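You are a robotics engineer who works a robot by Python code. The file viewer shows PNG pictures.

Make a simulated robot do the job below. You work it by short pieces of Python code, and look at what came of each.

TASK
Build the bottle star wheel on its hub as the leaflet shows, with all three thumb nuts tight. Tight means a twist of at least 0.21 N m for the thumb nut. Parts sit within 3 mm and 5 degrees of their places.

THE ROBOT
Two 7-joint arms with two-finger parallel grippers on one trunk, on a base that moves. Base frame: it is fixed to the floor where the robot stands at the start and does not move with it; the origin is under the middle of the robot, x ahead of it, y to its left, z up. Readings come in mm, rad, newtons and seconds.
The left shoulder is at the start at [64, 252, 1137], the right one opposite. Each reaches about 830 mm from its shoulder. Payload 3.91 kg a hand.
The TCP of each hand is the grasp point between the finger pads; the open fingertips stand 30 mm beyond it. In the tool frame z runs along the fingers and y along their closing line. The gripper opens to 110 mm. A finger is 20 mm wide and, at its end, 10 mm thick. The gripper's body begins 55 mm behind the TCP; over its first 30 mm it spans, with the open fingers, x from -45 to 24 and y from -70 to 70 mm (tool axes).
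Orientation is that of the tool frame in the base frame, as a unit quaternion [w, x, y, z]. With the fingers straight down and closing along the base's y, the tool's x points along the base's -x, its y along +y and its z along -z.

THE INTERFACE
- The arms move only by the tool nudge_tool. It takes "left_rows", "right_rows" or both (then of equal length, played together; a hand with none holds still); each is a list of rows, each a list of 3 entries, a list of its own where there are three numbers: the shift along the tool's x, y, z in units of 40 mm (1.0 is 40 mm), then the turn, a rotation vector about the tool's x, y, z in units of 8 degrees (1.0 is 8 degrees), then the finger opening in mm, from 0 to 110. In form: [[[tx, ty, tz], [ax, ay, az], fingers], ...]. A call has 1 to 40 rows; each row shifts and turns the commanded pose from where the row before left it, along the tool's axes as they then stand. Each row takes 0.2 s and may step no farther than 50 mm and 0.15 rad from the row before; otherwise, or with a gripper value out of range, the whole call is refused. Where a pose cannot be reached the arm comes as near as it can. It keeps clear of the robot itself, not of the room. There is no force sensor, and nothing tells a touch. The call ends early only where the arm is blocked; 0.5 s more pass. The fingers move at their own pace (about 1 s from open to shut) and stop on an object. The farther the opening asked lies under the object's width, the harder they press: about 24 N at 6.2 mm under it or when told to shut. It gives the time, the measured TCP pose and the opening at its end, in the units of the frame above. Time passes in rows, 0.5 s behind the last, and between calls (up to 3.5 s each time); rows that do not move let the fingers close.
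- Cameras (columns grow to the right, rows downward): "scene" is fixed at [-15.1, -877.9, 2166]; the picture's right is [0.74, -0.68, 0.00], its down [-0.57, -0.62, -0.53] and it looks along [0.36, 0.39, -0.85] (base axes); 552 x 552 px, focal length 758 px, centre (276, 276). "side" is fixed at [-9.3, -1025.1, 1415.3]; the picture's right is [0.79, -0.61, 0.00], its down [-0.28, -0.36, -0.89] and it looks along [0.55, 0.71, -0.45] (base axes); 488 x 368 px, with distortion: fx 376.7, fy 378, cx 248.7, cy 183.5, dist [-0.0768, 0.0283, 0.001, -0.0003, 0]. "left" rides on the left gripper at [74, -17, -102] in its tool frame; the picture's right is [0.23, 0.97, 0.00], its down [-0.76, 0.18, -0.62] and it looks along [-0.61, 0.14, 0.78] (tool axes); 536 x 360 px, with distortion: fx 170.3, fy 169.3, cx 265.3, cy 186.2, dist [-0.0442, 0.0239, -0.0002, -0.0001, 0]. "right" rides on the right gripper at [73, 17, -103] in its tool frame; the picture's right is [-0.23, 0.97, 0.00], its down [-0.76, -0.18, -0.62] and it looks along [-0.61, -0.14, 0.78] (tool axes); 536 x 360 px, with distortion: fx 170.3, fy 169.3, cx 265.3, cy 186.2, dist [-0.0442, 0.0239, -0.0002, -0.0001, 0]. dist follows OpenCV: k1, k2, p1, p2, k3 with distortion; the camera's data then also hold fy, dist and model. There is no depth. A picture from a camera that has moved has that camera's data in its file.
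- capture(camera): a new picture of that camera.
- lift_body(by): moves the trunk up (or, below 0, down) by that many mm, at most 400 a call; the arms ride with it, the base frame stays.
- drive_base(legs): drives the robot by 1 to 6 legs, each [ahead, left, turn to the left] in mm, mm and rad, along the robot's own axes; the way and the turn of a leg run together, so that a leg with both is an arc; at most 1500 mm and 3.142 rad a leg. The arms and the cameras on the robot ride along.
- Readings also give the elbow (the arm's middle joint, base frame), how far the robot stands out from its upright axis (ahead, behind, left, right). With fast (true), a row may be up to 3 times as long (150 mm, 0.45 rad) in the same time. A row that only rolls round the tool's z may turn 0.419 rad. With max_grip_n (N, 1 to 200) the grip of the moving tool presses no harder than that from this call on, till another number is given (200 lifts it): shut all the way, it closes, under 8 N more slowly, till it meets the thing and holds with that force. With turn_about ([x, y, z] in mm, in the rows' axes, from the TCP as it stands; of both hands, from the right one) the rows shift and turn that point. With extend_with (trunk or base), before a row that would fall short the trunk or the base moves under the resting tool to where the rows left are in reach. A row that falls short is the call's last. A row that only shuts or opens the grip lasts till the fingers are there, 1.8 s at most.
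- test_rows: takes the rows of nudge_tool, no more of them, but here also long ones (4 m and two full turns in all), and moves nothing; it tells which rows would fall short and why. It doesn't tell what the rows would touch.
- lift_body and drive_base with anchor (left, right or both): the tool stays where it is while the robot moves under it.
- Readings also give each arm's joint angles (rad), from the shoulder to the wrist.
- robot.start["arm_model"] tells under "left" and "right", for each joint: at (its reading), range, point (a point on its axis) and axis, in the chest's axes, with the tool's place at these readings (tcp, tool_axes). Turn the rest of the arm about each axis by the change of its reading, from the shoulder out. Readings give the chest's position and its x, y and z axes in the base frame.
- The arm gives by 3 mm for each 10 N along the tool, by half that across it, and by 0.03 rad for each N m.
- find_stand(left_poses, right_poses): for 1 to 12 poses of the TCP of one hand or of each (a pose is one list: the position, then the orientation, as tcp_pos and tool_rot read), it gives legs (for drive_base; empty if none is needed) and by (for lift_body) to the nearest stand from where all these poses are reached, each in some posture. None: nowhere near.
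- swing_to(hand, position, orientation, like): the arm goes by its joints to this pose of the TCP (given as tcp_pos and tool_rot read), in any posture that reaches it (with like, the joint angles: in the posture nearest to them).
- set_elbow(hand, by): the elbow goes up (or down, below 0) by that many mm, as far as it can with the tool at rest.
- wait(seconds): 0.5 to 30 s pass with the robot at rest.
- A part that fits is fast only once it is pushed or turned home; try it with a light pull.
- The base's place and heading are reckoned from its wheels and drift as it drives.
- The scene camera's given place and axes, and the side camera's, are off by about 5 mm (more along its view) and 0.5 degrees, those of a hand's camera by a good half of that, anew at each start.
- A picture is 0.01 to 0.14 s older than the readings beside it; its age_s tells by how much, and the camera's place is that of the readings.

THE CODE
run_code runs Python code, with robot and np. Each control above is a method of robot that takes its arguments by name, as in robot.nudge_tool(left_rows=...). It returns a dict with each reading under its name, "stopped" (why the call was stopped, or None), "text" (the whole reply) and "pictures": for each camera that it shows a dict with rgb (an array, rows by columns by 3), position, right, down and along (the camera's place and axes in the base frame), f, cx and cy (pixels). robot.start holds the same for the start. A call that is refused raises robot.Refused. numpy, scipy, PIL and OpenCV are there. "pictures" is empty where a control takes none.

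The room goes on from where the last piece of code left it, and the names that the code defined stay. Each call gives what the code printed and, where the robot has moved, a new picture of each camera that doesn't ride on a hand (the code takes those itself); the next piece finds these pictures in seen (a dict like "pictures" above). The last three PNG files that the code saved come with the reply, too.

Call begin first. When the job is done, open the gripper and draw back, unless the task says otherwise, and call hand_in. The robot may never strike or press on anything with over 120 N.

Request:
begin()

```text
The code runs in /workdir/runs/start0.
time: 0.0
left_tcp_pos: [359.6, -63.4, 1203.3]
left_tool_rot: [0.0, -0.001, 1.0, 0.0]
left_finger_gap: 110.1
left_joint angles: [2.433, -0.009, -1.194, 1.531, -1.164, 1.93, -1.45]
left_elbow: [367.4, 221.0, 1273.3]
right_tcp_pos: [270.3, -338.0, 1219.8]
right_tool_rot: [0.001, 0.001, 1.0, -0.001]
right_finger_gap: 110.2
right_joint angles: [0.581, 2.014, 0.67, 2.173, -0.724, 1.866, -2.271]
right_elbow: [70.0, -543.6, 1298.1]
trunk travel left (down, up): [-400.0, 114.0]
robot x, y, heading: [0.4, 2.0, -0.001]
stands out: [441.0, 291.0, 315.0, 623.0]
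chest position: [46.1, -0.1, 1145.9]
chest axes: [[0.8926, 0.0, -0.4508], [0.0, 1.0, 0.0], [0.4508, 0.0, 0.8926]]
at 0 s; pictures: scene, side
```

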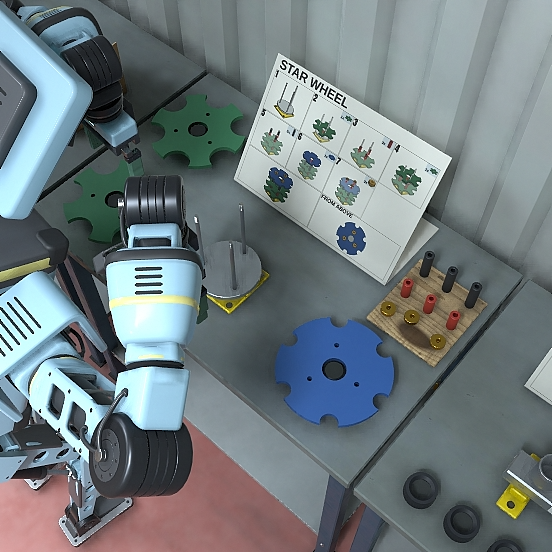

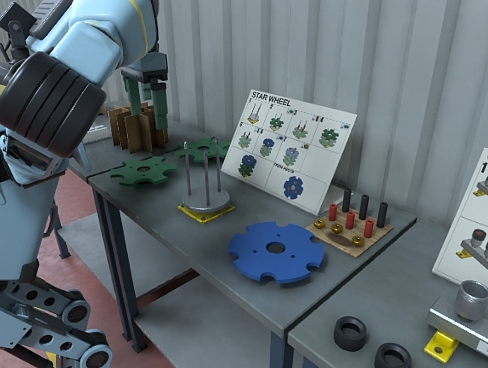

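```python
from PIL import Image
import cv2, os
print(os.getcwd())
print(robot.start.keys())
print(robot.start['arm_model'])
def save(pic,name,scale=2,box=None):
    im=Image.fromarray(pic['rgb'] if isinstance(pic,dict) else pic)
    if box: im=im.crop(box)
    im=im.resize((int(im.width*scale),int(im.height*scale)),Image.LANCZOS); im.save(name)
L=robot.capture(camera='left'); R=robot.capture(camera='right')
print(L.keys()); 
for k,v in L['pictures']['left'].items():
    if k!='rgb': print(k,v)
save(L['pictures']['left'],'l.png'); save(R['pictures']['right'],'r.png')
save(robot.start['pictures']['scene'],'leaf.png',5,(230,45,460,290))
```

```text
/workdir/runs/start0
dict_keys(['stopped', 'text', 'time', 'left_tcp_pos', 'left_tool_rot', 'left_finger_gap', 'left_joint angles', 'left_elbow', 'right_tcp_pos', 'right_tool_rot', 'right_finger_gap', 'right_joint angles', 'right_elbow', 'trunk travel left (down, up)', 'robot x, y, heading', 'stands out', 'chest position', 'chest axes', 'pictures', 'arm_model'])
{'left': {'at': [2.43247, -0.0089, -1.19311, 1.53048, -1.16483, 1.93068, -1.45072], 'range': [[-1.15192, 2.96706], [-0.40143, 2.56563], [-2.56563, 2.56563], [0.03491, 2.51327], [-2.86234, 2.86234], [-2.00713, 2.00713], [-3.00197, 3.00197]], 'point': [[20.0, 182.0, 0.0], [20.0, 252.0, 0.0], [85.0, 251.1, 75.8], [228.1, 221.2, 259.6], [222.6, 130.7, 308.0], [168.5, -63.4, 363.2], [193.3, -63.4, 314.1]], 'axis': [[0.0, -1.0, 0.0], [-0.7589, 0.0, 0.6512], [-0.6511, 0.0089, -0.7589], [0.7033, -0.3688, -0.6077], [0.2589, 0.9291, -0.2643], [0.886, -0.1194, 0.448], [-0.4512, 0.0005, 0.8924]], 'slides': [False, False, False, False, False, False, False], 'tcp': [254.2, -63.5, 193.7], 'tool_axes': [[-0.8924, -0.0003, -0.4512], [0.0, 1.0, -0.0006], [0.4512, -0.0005, -0.8924]]}, 'right':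 {'at': [0.58102, 2.01394, 0.67003, 2.17328, -0.72414, 1.86506, -2.2705], 'range': [[-1.15192, 2.96706], [-0.40143, 2.56563], [-2.56563, 2.56563], [0.03491, 2.51327], [-2.86234, 2.86234], [-2.00713, 2.00713], [-3.00197, 3.00197]], 'point': [[20.0, -182.0, 0.0], [20.0, -252.0, 0.0], [-3.5, -342.2, 35.8], [-47.9, -544.7, 146.3], [-6.6, -490.6, 223.3], [81.0, -337.8, 335.6], [105.9, -337.8, 286.5]], 'axis': [[0.0, -1.0, 0.0], [-0.8359, 0.0, -0.5489], [-0.2354, -0.9034, 0.3585], [-0.9077, 0.3361, 0.251], [0.4195, 0.7314, 0.5377], [-0.6819, 0.6449, -0.3452], [0.4517, 0.0001, -0.8922]], 'slides': [False, False, False, False, False, False, False], 'tcp': [166.9, -337.8, 166.1], 'tool_axes': [[-0.8922, 0.0012, -0.4517], [0.0011, 1.0, 0.0006], [0.4517, 0.0001, -0.8922]]}}
dict_keys(['stopped', 'text', 'taken', 'pictures'])
position [ 284.9  -79.8 1306.8]
right [-2.288e-01  9.735e-01  8.000e-04]
down [0.7619 0.1785 0.6226]
along [ 0.606   0.1431 -0.7826]
f 170.3
cx 265.3
cy 186.2
fy 169.3
dist [-0.0442  0.0239 -0.0002 -0.0001  0.    ]
model radial
age_s 0.072
at 0 s; pictures: l.png, r.png, leaf.png
```

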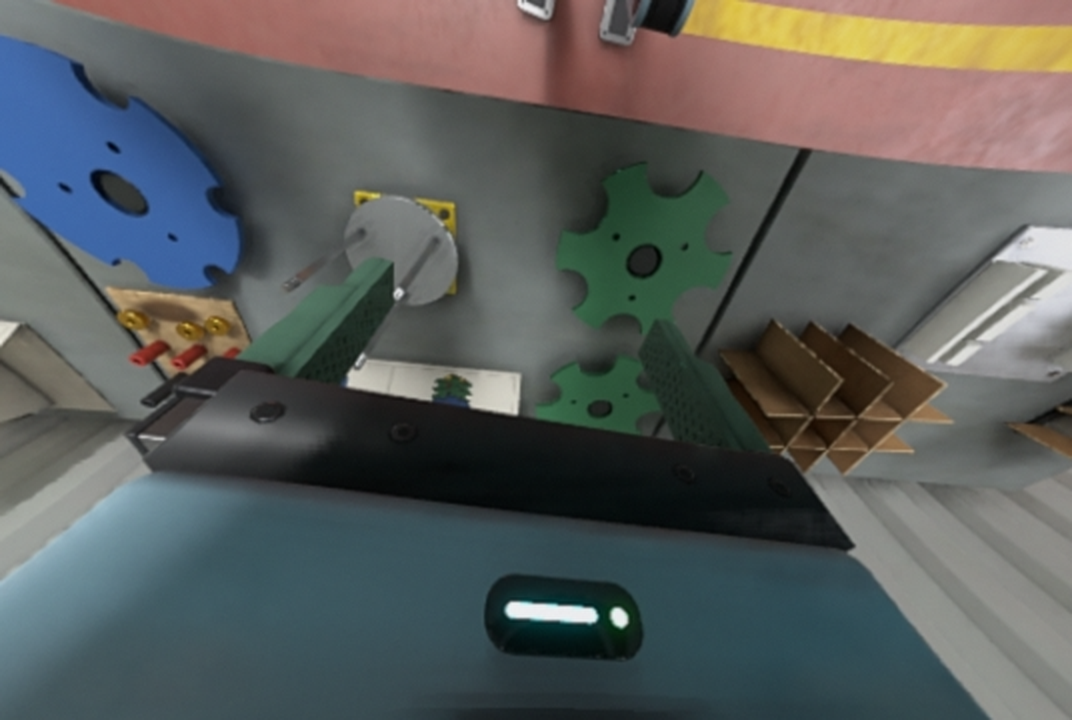

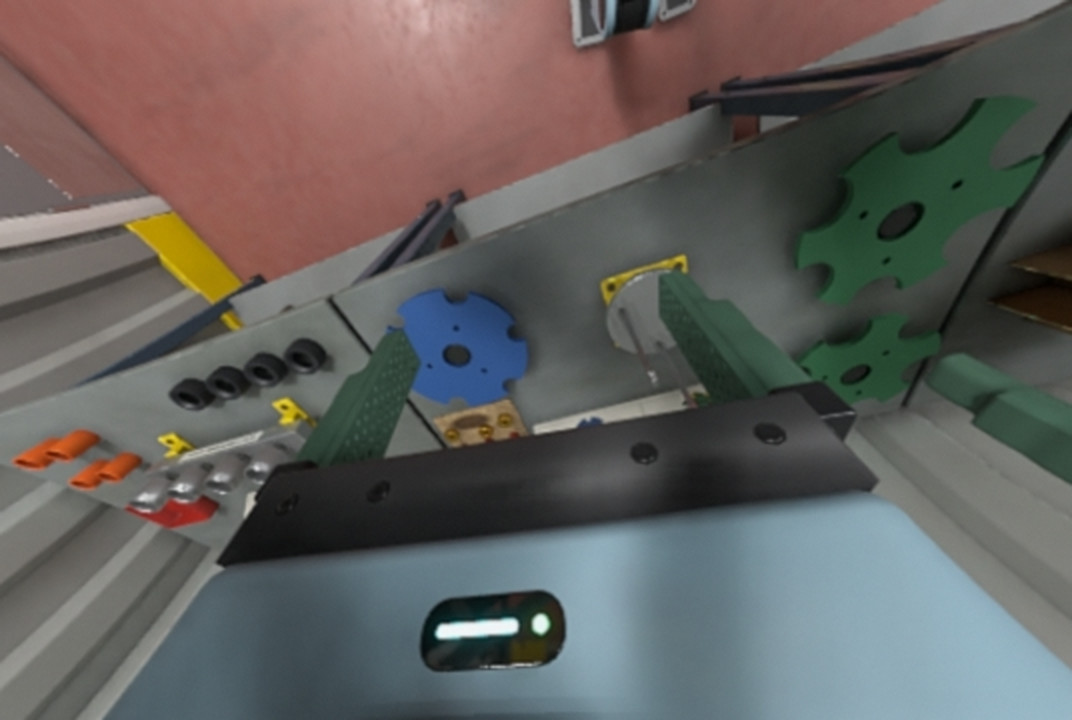

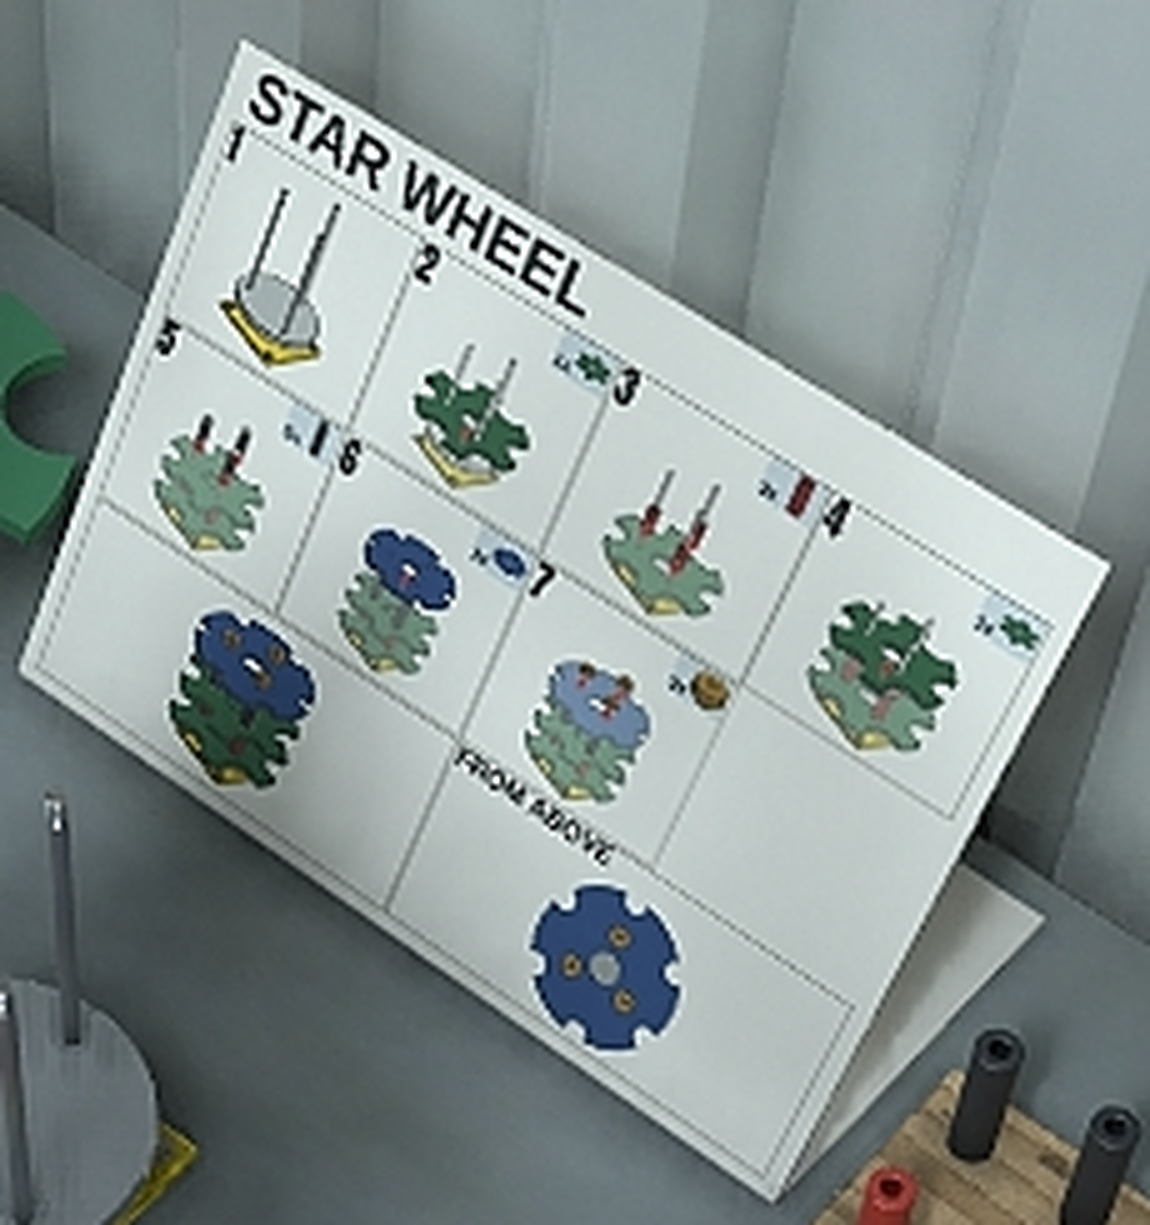

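```python
from scipy.spatial.transform import Rotation as Rot
from scipy.optimize import least_squares
np.set_printoptions(precision=2,suppress=True,linewidth=160)
def camR(p): return np.array([p['right'],p['down'],p['along']],float)
def KD(p):
    K=np.array([[p['f'],0,p['cx']],[0,p.get('fy',p['f']),p['cy']],[0,0,1]],float)
    return K,np.array(p.get('dist',[0,0,0,0,0]),float)
def ray(p,uv):
    K,D=KD(p)
    x=cv2.undistortPointsIter(np.array(uv,float).reshape(-1,1,2),K,D,None,None,(3,50,1e-9)).reshape(-1,2)
    d=np.c_[x,np.ones(len(x))]@camR(p)
    d/=np.linalg.norm(d,axis=1)[:,None]
    return d[0] if np.ndim(uv)==1 else d
def proj(p,X):
    K,D=KD(p); X=np.array(X,float)
    c=(X.reshape(-1,3)-np.array(p['position']))@camR(p).T
    x=c[:,:2]/c[:,2:3]; r2=(x**2).sum(1,keepdims=True)
    k1,k2,p1,p2,k3=D
    xd=x*(1+k1*r2+k2*r2**2+k3*r2**3)
    xd=xd+np.c_[2*p1*x[:,0]*x[:,1]+p2*(r2[:,0]+2*x[:,0]**2),p1*(r2[:,0]+2*x[:,1]**2)+2*p2*x[:,0]*x[:,1]]
    uv=xd*[K[0,0],K[1,1]]+[K[0,2],K[1,2]]
    return uv[0] if X.ndim==1 else uv
def onz(p,uv,z):
    d=ray(p,uv); o=np.array(p['position'],float)
    if d.ndim==1: return o+d*(z-o[2])/d[2]
    return o+d*((z-o[2])/d[:,2])[:,None]
def tri(obs):
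    A=np.zeros((3,3));b=np.zeros(3)
    for p,uv in obs:
        d=ray(p,uv);M=np.eye(3)-np.outer(d,d);A+=M;b+=M@np.array(p['position'])
    X=np.linalg.solve(A,b)
    return X,[np.round(proj(p,X)-uv,1) for p,uv in obs]
S0=robot.start['pictures']['scene'];D0=robot.start['pictures']['side'];L0=L['pictures']['left'];R0=R['pictures']['right']
print('blue',tri([(S0,(334,369)),(D0,(275.5,247)),(L0,(60,96)),(R0,(228,177.5))]))
print('g1',tri([(D0,(143,169)),(L0,(322,130)),(R0,(450,110))]))
print('g2',tri([(S0,(198,129)),(L0,(300,204)),(R0,(428,187))]))
print('stud',tri([(S0,(241,205)),(D0,(217,142))]))
print('stud',tri([(S0,(196.5,218)),(D0,(186,142.5))]))
print('stud',tri([(S0,(231,243)),(D0,(205,152))]))
print('leaf TL',tri([(S0,(278.5,53)),(D0,(251,89))]))
print('leaf TR',tri([(S0,(452,158)),(D0,(357,114))]))
print('leaf BR',tri([(S0,(385,285)),(D0,(317,215))]))
print('leaf BL',tri([(S0,(234,179)),(D0,(221,170))]))
print('nut',tri([(S0,(388,308)),(D0,(320,223))]))
print('nut',tri([(S0,(438,341)),(D0,(358,240))]))
print('red',tri([(S0,(409,281)),(D0,(333.5,205))]))
print('black',tri([(S0,(430,254)),(D0,(347.5,191))]))
print('table corner',tri([(S0,(349,486)),(D0,(284,332))]))
save(S0,'a.png',4,(170,180,500,440)); save(D0,'b.png',4,(90,110,420,300))
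```

```text
blue (array([ 469.48, -504.5 ,  891.26]), [array([-2.1,  0. ]), array([-0.5,  1.5]), array([-0.2,  3.3]), array([-0.5, -0.3])])
g1 (array([403.11,  89.74, 892.99]), [array([-0.9,  0.5]), array([-1.3,  1.3]), array([ 1.1, -0.2])])
g2 (array([675.53, 140.09, 873.92]), [array([-1.3,  0.1]), array([0.1, 0.9]), array([-1.4, -0.3])])
stud (array([ 520.39, -199.21, 1048.52]), [array([-0.8,  0.2]), array([ 0.6, -0.1])])
stud (array([ 437.47, -173.26, 1058.49]), [array([-0.3,  0.1]), array([ 0.2, -0.1])])
stud (array([ 447.75, -255.02, 1054.96]), [array([-0.9,  0.3]), array([ 0.7, -0.1])])
leaf TL (array([ 791.05,   -6.92, 1122.67]), [array([-1.3,  0.2]), array([ 0.8, -0.1])])
leaf TR (array([ 833.17, -421.88, 1124.6 ]), [array([-1.5, -0. ]), array([ 0.9, -0.1])])
leaf BR (array([ 687.41, -436.88,  866.28]), [array([-0.9,  0. ]), array([ 0.6, -0.1])])
leaf BL (array([645.57, -22.13, 863.55]), [array([-0.7,  0.2]), array([ 0.4, -0.1])])
nut (array([ 647.15, -482.07,  878.88]), [array([-0.3, -0. ]), array([ 0.2, -0. ])])
nut (array([ 661.27, -595.69,  882.05]), [array([-1. , -0.1]), array([ 0.7, -0. ])])
red (array([ 704.21, -476.95,  910.62]), [array([-1.2,  0. ]), array([ 0.9, -0.1])])
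black (array([ 771.6 , -467.8 ,  927.14]), [array([-1.4, -0. ]), array([ 1. , -0.1])])
table corner (array([ 347.68, -671.89,  852.33]), [array([-0.1,  0. ]), array([ 0.1, -0. ])])
at 0 s; pictures: a.png, b.png
```

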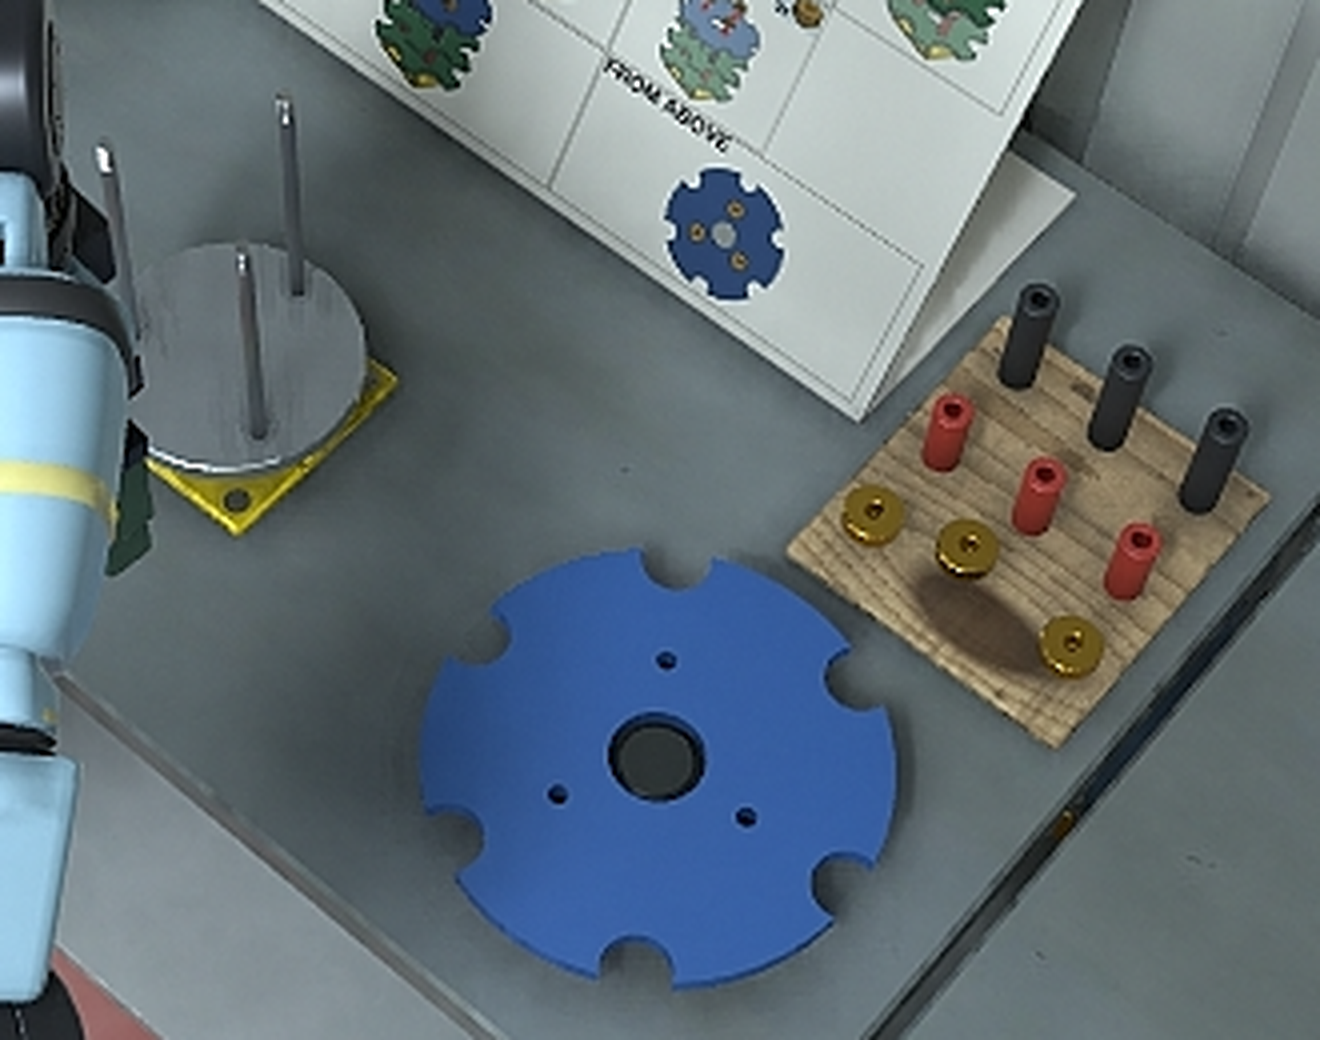

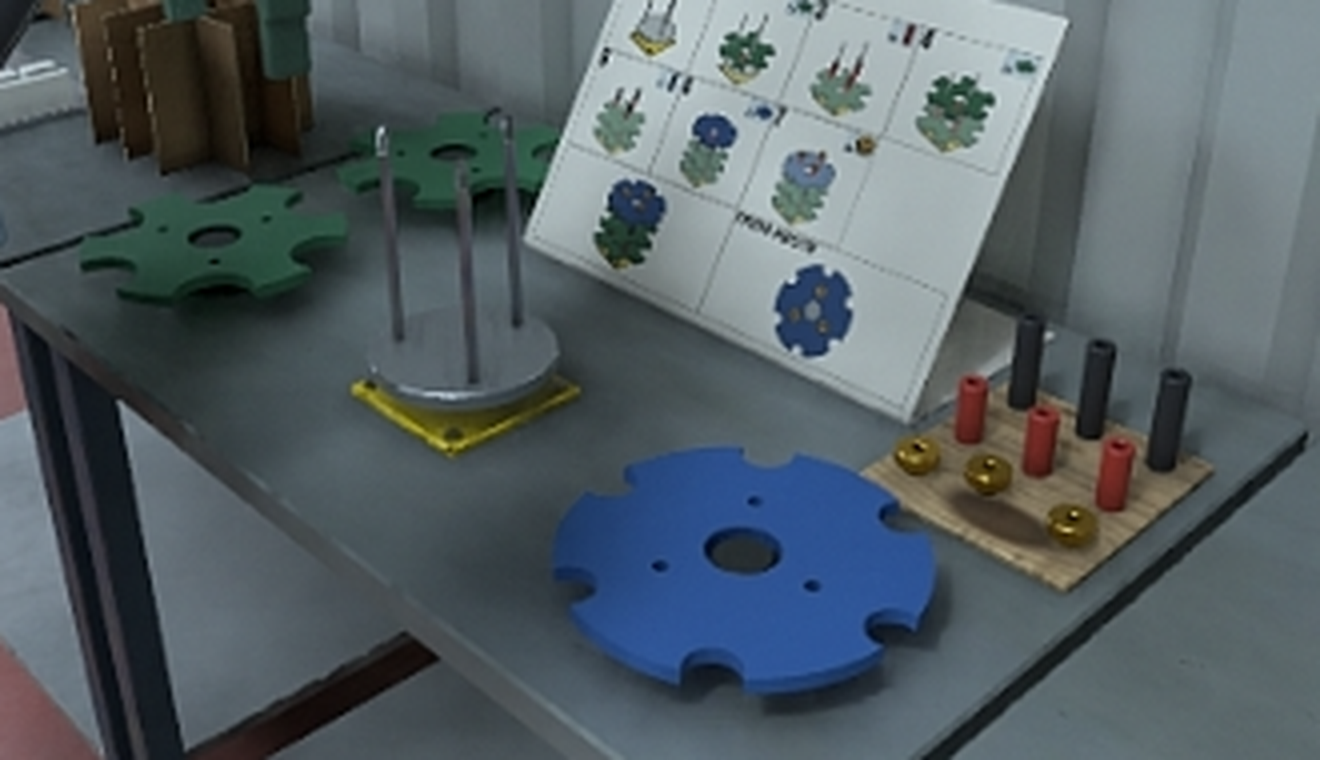

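```python
ST={'r':robot.start}
def q2R(q): return Rot.from_quat([q[1],q[2],q[3],q[0]]).as_matrix()
def R2q(R):
    q=Rot.from_matrix(R).as_quat(); return [float(q[3]),float(q[0]),float(q[1]),float(q[2])]
GR={'left':110.,'right':110.}
def pose(h):
    r=ST['r']; return np.array(r[h+'_tcp_pos'],float),q2R(r[h+'_tool_rot'])
def upd(r):
    ST['r']=r
    if r.get('stopped'): print('STOPPED:',r['stopped'])
    return r
def Rz(d): return Rot.from_euler('z',d,degrees=True).as_matrix()
def Ry(d): return Rot.from_euler('y',d,degrees=True).as_matrix()
def Rx(d): return Rot.from_euler('x',d,degrees=True).as_matrix()
DOWN=np.diag([-1.,1.,-1.])
def down(yaw=0,tilt=0): return Rz(yaw)@DOWN@Ry(tilt)
def mkrows(p0,R0,wps,g,step=40,rstep=0.14):
    rows=[];p,Rc=p0.copy(),R0.copy()
    for p1,R1 in wps:
        p1=np.array(p1,float)
        rv=Rot.from_matrix(Rc.T@R1).as_rotvec()
        n=int(max(1,np.ceil(np.linalg.norm(p1-p)/step),np.ceil(np.linalg.norm(rv)/rstep)))
        dp=(p1-p)/n
        for i in range(n):
            rows.append([list(map(float,Rc.T@dp/40)),list(map(float,np.degrees(rv/n)/8)),float(g)])
            Rc=Rc@Rot.from_rotvec(rv/n).as_matrix()
        p=p1
    return rows
def play(h,rows,**kw):
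    for i in range(0,len(rows),40):
        r=upd(robot.nudge_tool(**{h+'_rows':rows[i:i+40]},**kw))
        if r.get('stopped'): break
    return r
def report(h,p1=None,R1=None):
    p,Rc=pose(h); s=f"{h} tcp {p} gap {ST['r'][h+'_finger_gap']} q {np.array(ST['r'][h+'_joint angles'])}"
    if p1 is not None: s+=f" err {p-np.array(p1)} rot {np.degrees(Rot.from_matrix(Rc@R1.T).as_rotvec())}"
    print(s)
def path(h,wps,g=None,step=40,rstep=0.14,quiet=False,**kw):
    if g is not None: GR[h]=g
    p0,R0=pose(h)
    r=play(h,mkrows(p0,R0,wps,GR[h],step,rstep),**kw)
    if not quiet: report(h,*wps[-1])
    return r
def move(h,p,R=None,**kw):
    return path(h,[(p,pose(h)[1] if R is None else R)],**kw)
def test(h,wps):
    p0,R0=pose(h); rows=mkrows(p0,R0,wps,GR[h],step=300,rstep=0.6)
    r=robot.test_rows(**{h+'_rows':rows}); print(r['text']); return r
def cap(c):
    return robot.capture(camera=c)['pictures'][c]
test('right',[((490,-500,1200),down()),((490,-500,1000),down())])
r=path('right',[((490,-500,1200),down()),((490,-500,1000),down())])
print(r['text'])
B1=cap('right'); save(B1,'r.png',2.5)
```

```text
every row is in reach
right tcp [ 489.5 -499.7  997.8] gap 110.2 q [-0.32  1.99  0.67  1.57 -1.27  1.42 -2.89] err [-0.5  0.3 -2.2] rot [0.11 0.23 0.  ]
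time: 3.1
left_tcp_pos: [359.8, -63.4, 1203.2]
left_tool_rot: [0.0, -0.001, 1.0, 0.0]
left_finger_gap: 110.1
left_joint angles: [2.433, -0.009, -1.192, 1.531, -1.164, 1.932, -1.45]
left_elbow: [367.4, 221.0, 1273.3]
right_tcp_pos: [489.5, -499.7, 997.8]
right_tool_rot: [-0.002, 0.0, 1.0, 0.001]
right_finger_gap: 110.2
right_joint angles: [-0.318, 1.99, 0.667, 1.566, -1.272, 1.417, -2.89]
right_elbow: [187.6, -549.3, 1227.6]
right joints allow a turn about the tool's z of: [6.283, 0.0]
trunk travel left (down, up): [-400.0, 114.0]
robot x, y, heading: [0.4, 2.0, -0.001]
stands out: [536.0, 291.0, 315.0, 619.0]
chest position: [46.3, -0.1, 1145.5]
chest axes: [[0.8923, 0.0, -0.4515], [0.0, 1.0, 0.0], [0.4515, 0.0, 0.8923]]
at 3 s; pictures: scene, side, r.png
```

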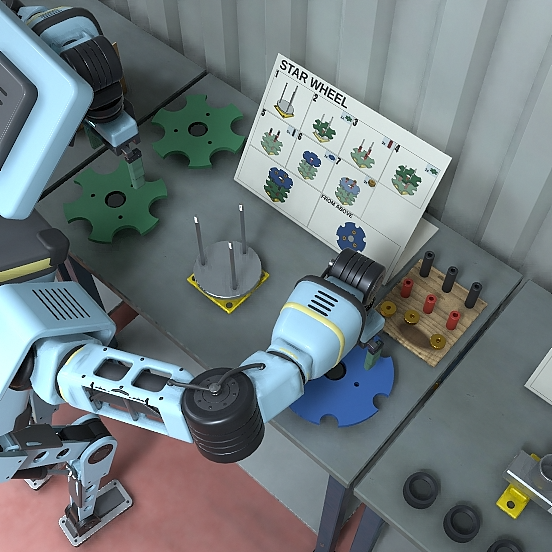

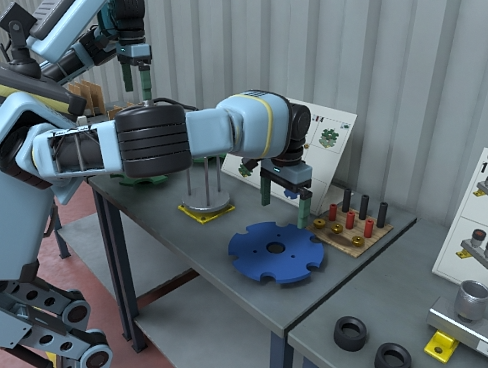

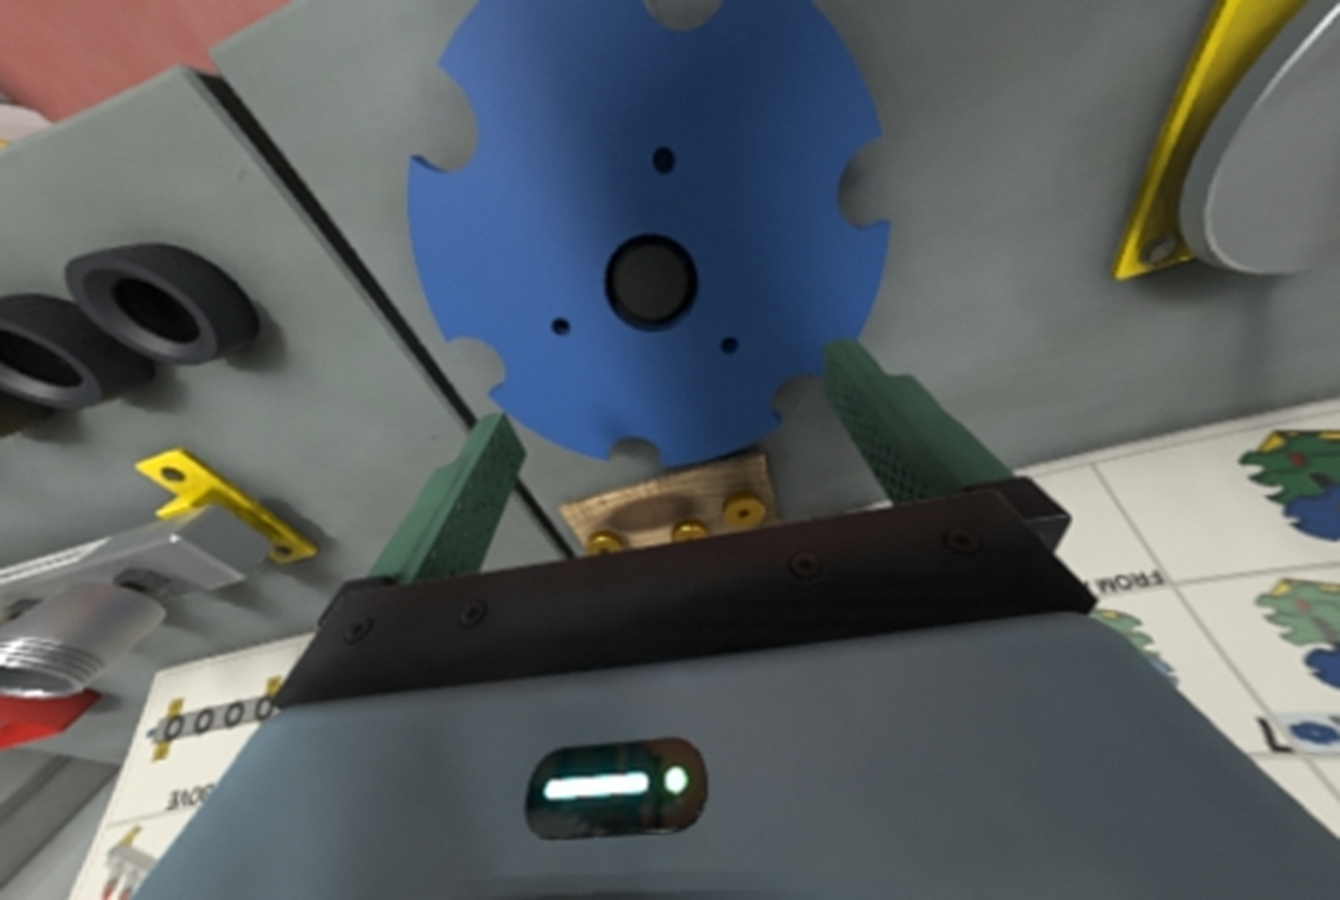

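```python
move('right',(540,-500,960),down())
B2=cap('right')
move('right',(450,-510,945),down())
B3=cap('right')
save(B2,'a.png',2.5); save(B3,'b.png',2.5)
save(cap('side'),'c.png',6,(220,130,360,300))
```

```text
right tcp [ 539.9 -499.4  960. ] gap 110.2 q [-0.53  2.15  0.69  1.35 -1.18  1.29 -2.98] err [-0.1  0.6  0. ] rot [0.23 0.23 0.  ]
right tcp [ 449.6 -510.3  945.8] gap 110.2 q [-0.26  1.84  0.56  1.72 -1.41  1.35 -2.85] err [-0.4 -0.3  0.8] rot [-0.11 -0.46  0.  ]
at 5 s; pictures: scene, side, a.png, b.png, c.png
```

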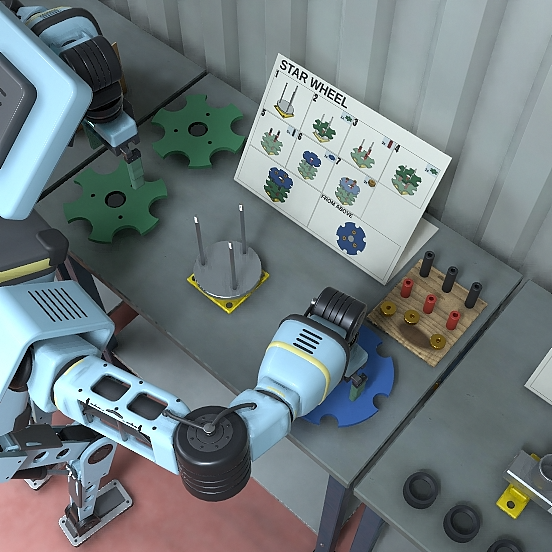

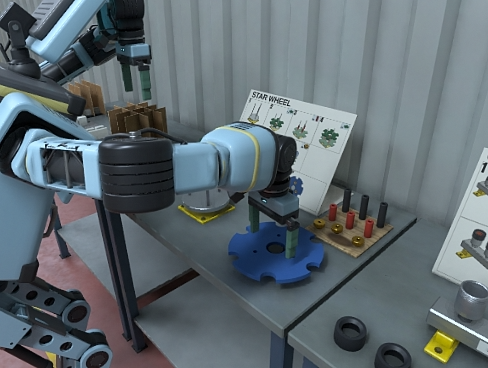

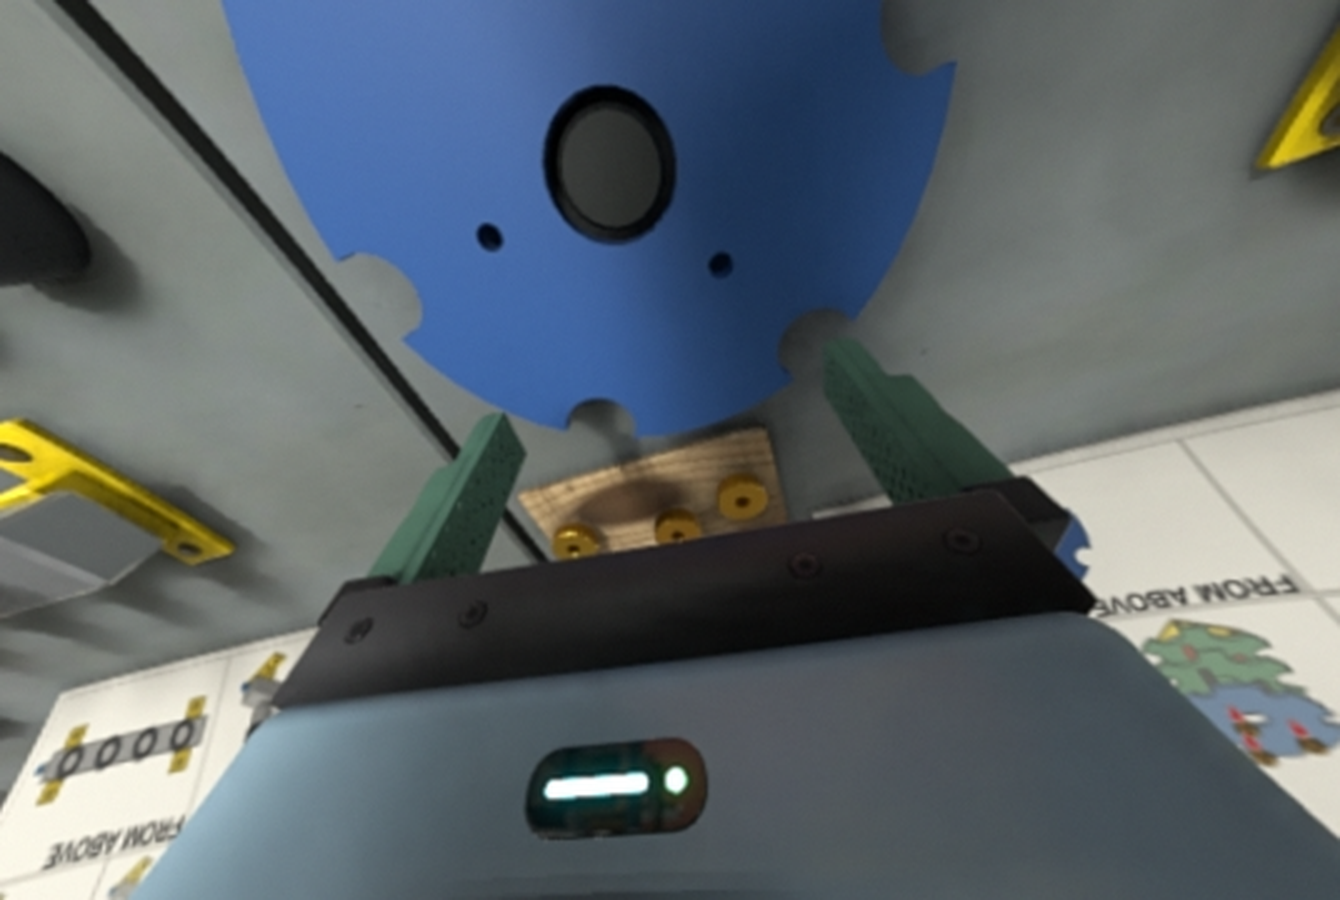

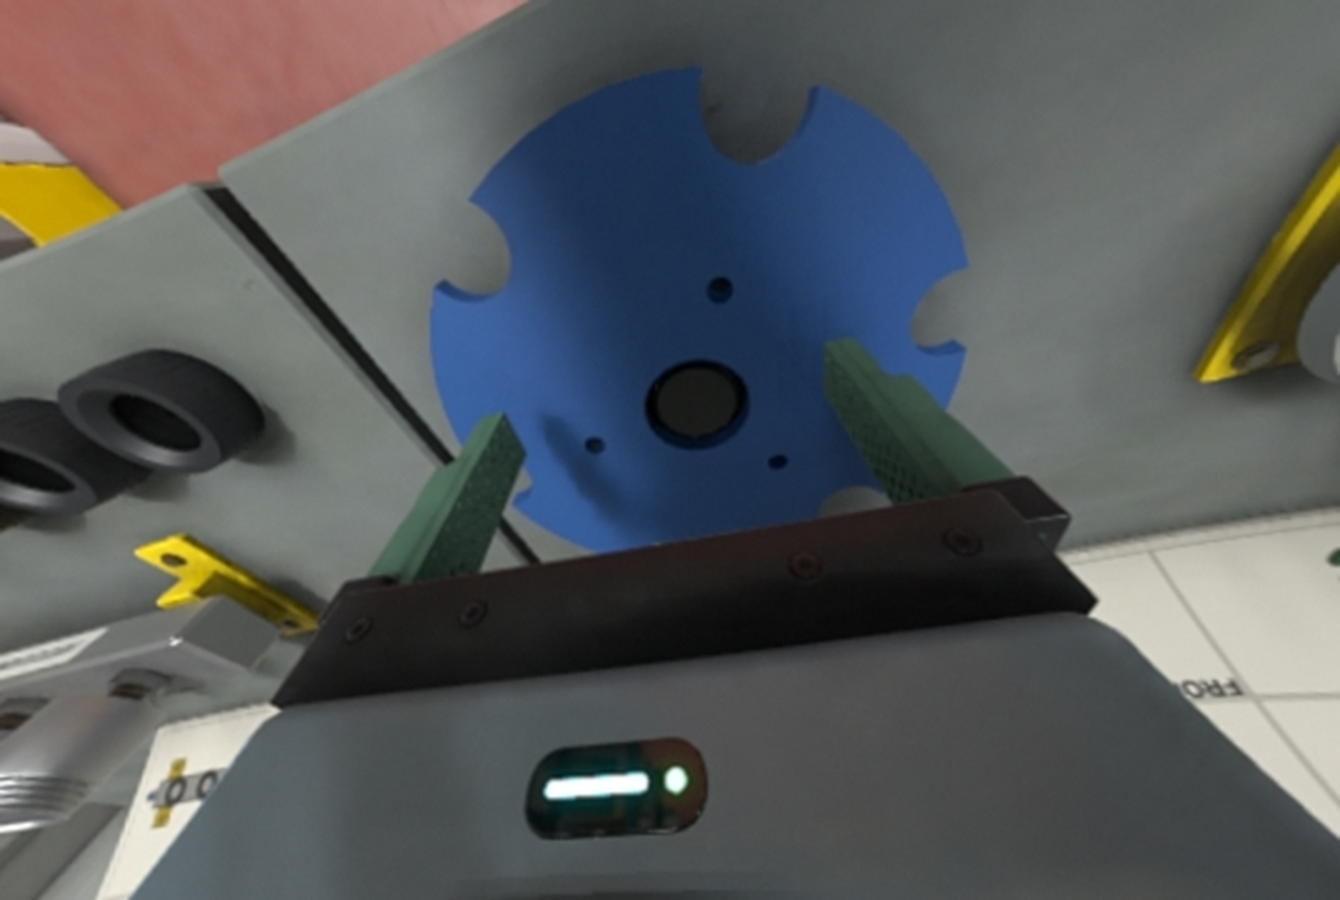

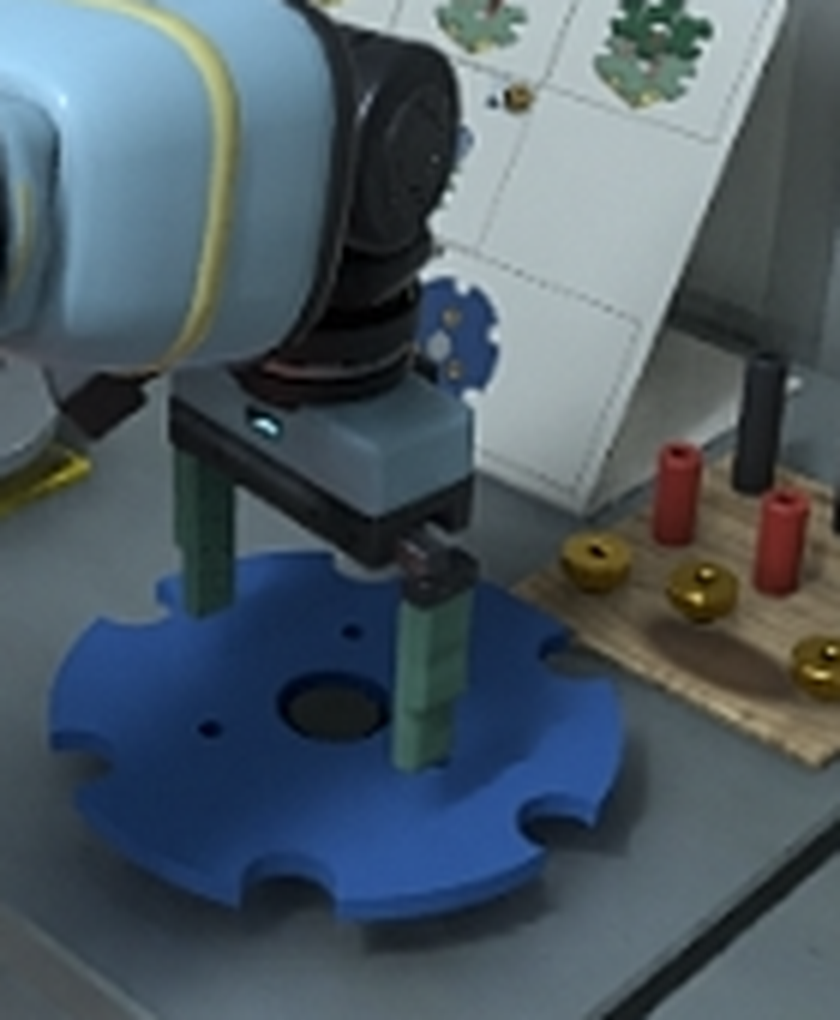

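```python
def U(x,y,s=2.5,o=(0,0)): return np.array([(x+.5)/s-.5+o[0],(y+.5)/s-.5+o[1]])
print('h1',tri([(B1,U(664,160)),(B3,U(720,289))]))
print('h2',tri([(B1,U(561,326)),(B2,U(489,237)),(B3,U(595,445))]))
print('h3',tri([(B1,U(729,345)),(B2,U(721,264)),(B3,U(778,462))]))
print('c',tri([(B1,U(651,282)),(B2,U(610,164)),(B3,U(697,405))]))
print('boss',tri([(B1,U(651,281)),(B2,U(610,165)),(B3,U(697,401))]))
print('corner top',tri([(B1,U(889,222)),(B2,U(956,62)),(B3,U(966,348))]))
print('corner top',tri([(B1,U(411,156)),(B3,U(436,286))]))
print('yellow',tri([(B1,U(1117,279)),(B2,U(1259,169)),(B3,U(1197,381))]))
print('table corner',tri([(B1,U(210,52)),(B3,U(218,168))]))
print('nut',tri([(B1,U(744,513)),(B2,U(742,501))]))
for uv in [(545,160),(676,165),(610,85),(612,244),(559,165),(661,165)]: print(onz(B2,U(*uv),891))
for uv in [(700,68),(818,86),(750,163),(470,200),(436,286),(510,262),(968,265),(966,348),(912,325),(707,289),(733,289)]: print(onz(B3,U(*uv),891))
save(B3,'a.png',8,(160,10,400,150))
```

```text
h1 (array([ 423.47, -484.03,  893.41]), [array([ 0.3, -0.2]), array([-0.4,  0.2])])
h2 (array([ 480.26, -550.49,  889.58]), [array([0.4, 0.6]), array([ 0.3, -0.7]), array([-0.8, -0. ])])
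h3 (array([ 509.37, -468.99,  889.75]), [array([0.4, 0.4]), array([-0.1, -0.5]), array([-0.4, -0.1])])
c (array([ 469.42, -500.69,  890.51]), [array([0.5, 0.4]), array([-0.1, -0.4]), array([-0.5, -0.1])])
boss (array([ 469.78, -500.86,  886.83]), [array([0.5, 0.2]), array([ 0.2, -0.5]), array([-0.7,  0.1])])
corner top (array([ 469.07, -391.08,  887.61]), [array([0.4, 0.9]), array([-0.2, -1.1]), array([-0.2, -0.3])])
corner top (array([ 399.37, -582.34,  891.32]), [array([1.2, 0.1]), array([-1.3, -0. ])])
yellow (array([ 535.31, -251.49,  853.12]), [array([-1.4,  0.6]), array([ 1.3, -0.3]), array([ 0.9, -0.5])])
table corner (array([ 347.71, -666.93,  844.13]), [array([1.1, 0.6]), array([-1.1, -0.4])])
nut (array([ 669.5 , -474.49,  854.39]), [array([-0.1,  0. ]), array([ 0.1, -0. ])])
[ 463.69 -521.39  891.  ]
[ 475.06 -479.12  891.  ]
[ 450.64 -494.57  891.  ]
[ 493.46 -507.27  891.  ]
[ 466.07 -517.35  891.  ]
[ 473.92 -484.03  891.  ]
[ 365.02 -480.08  891.  ]
[ 376.04 -448.95  891.  ]
[ 389.31 -469.12  891.  ]
[ 378.6  -556.38  891.  ]
[ 399.68 -581.43  891.  ]
[ 398.59 -552.18  891.  ]
[ 435.1  -398.57  891.  ]
[ 467.51 -392.93  891.  ]
[ 453.13 -414.93  891.  ]
[ 423.11 -488.06  891.  ]
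[ 425.18 -479.07  891.  ]
at 5 s; pictures: a.png
```

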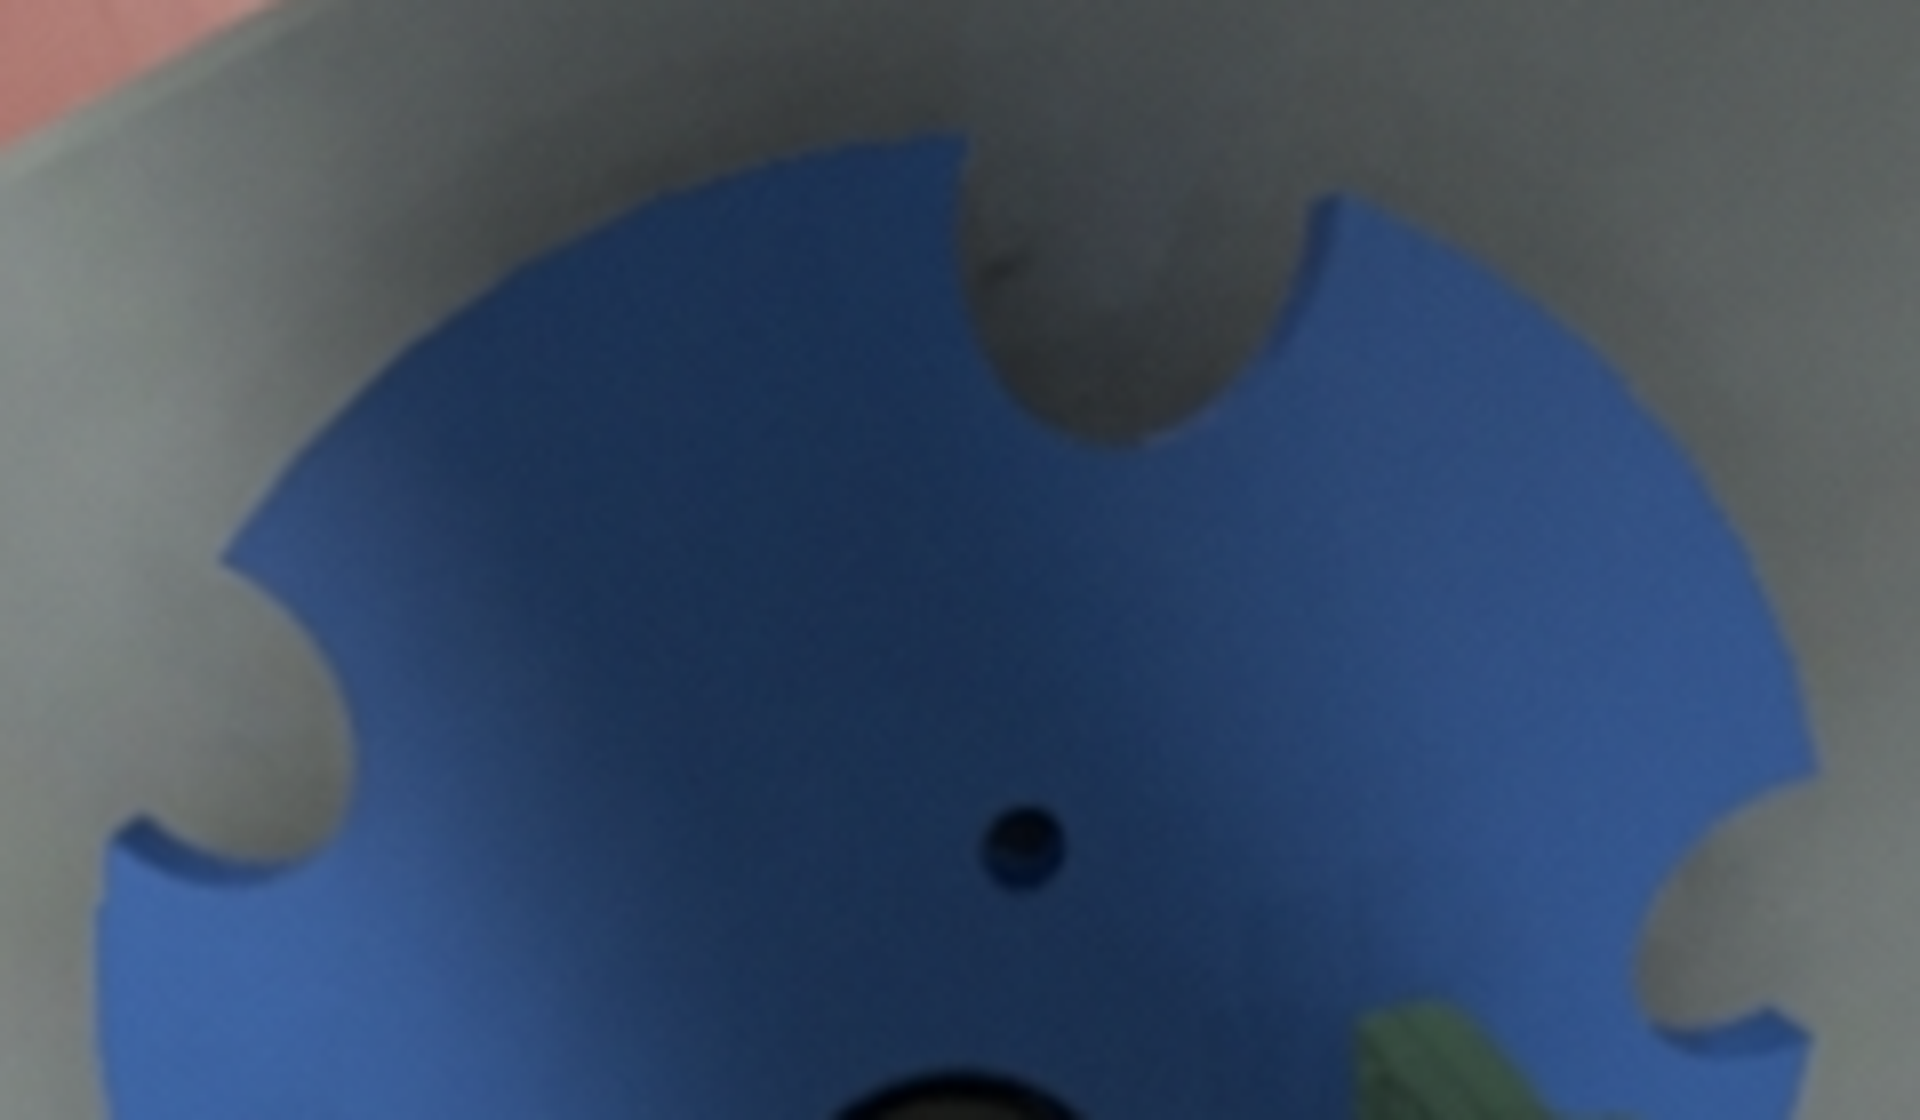

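```python
w=[((450,-510,1150),down()),((620,-380,1170),down(0,-40)),((715,-340,1095),down(0,-40))]
t=test('right',w)
if 'every row' in t['text']:
    path('right',w,g=110)
    P=cap('right'); 
    def rectify(p,O,ex,ey,w,h,s):
        xs,ys=np.meshgrid(np.arange(int(w*s))/s,np.arange(int(h*s))/s)
        X=np.array(O)+xs[...,None]*np.array(ex)+ys[...,None]*np.array(ey)
        uv=proj(p,X.reshape(-1,3)).reshape(xs.shape+(2,)).astype(np.float32)
        return cv2.remap(p['rgb'],uv[...,0],uv[...,1],cv2.INTER_CUBIC)
    TL=np.array([791,-7,1122.]);TR=np.array([833,-422,1124.]);BL=np.array([645.6,-22,863.5])
    ex=(TR-TL)/np.linalg.norm(TR-TL);ey=(BL-TL)/np.linalg.norm(BL-TL)
    save(rectify(P,TL-10*ex-10*ey,ex,ey,440,320,3.5),'a.png',1); save(P,'b.png',2.5)
```

```text
every row is in reach
right tcp [ 715.8 -337.3 1094.4] gap 110.2 q [-0.53  2.47  0.88  1.29 -1.44  0.81 -2.54] err [ 0.8  2.7 -0.6] rot [-0.03  0.23 -0.25]
at 9 s; pictures: scene, side, a.png, b.png
```

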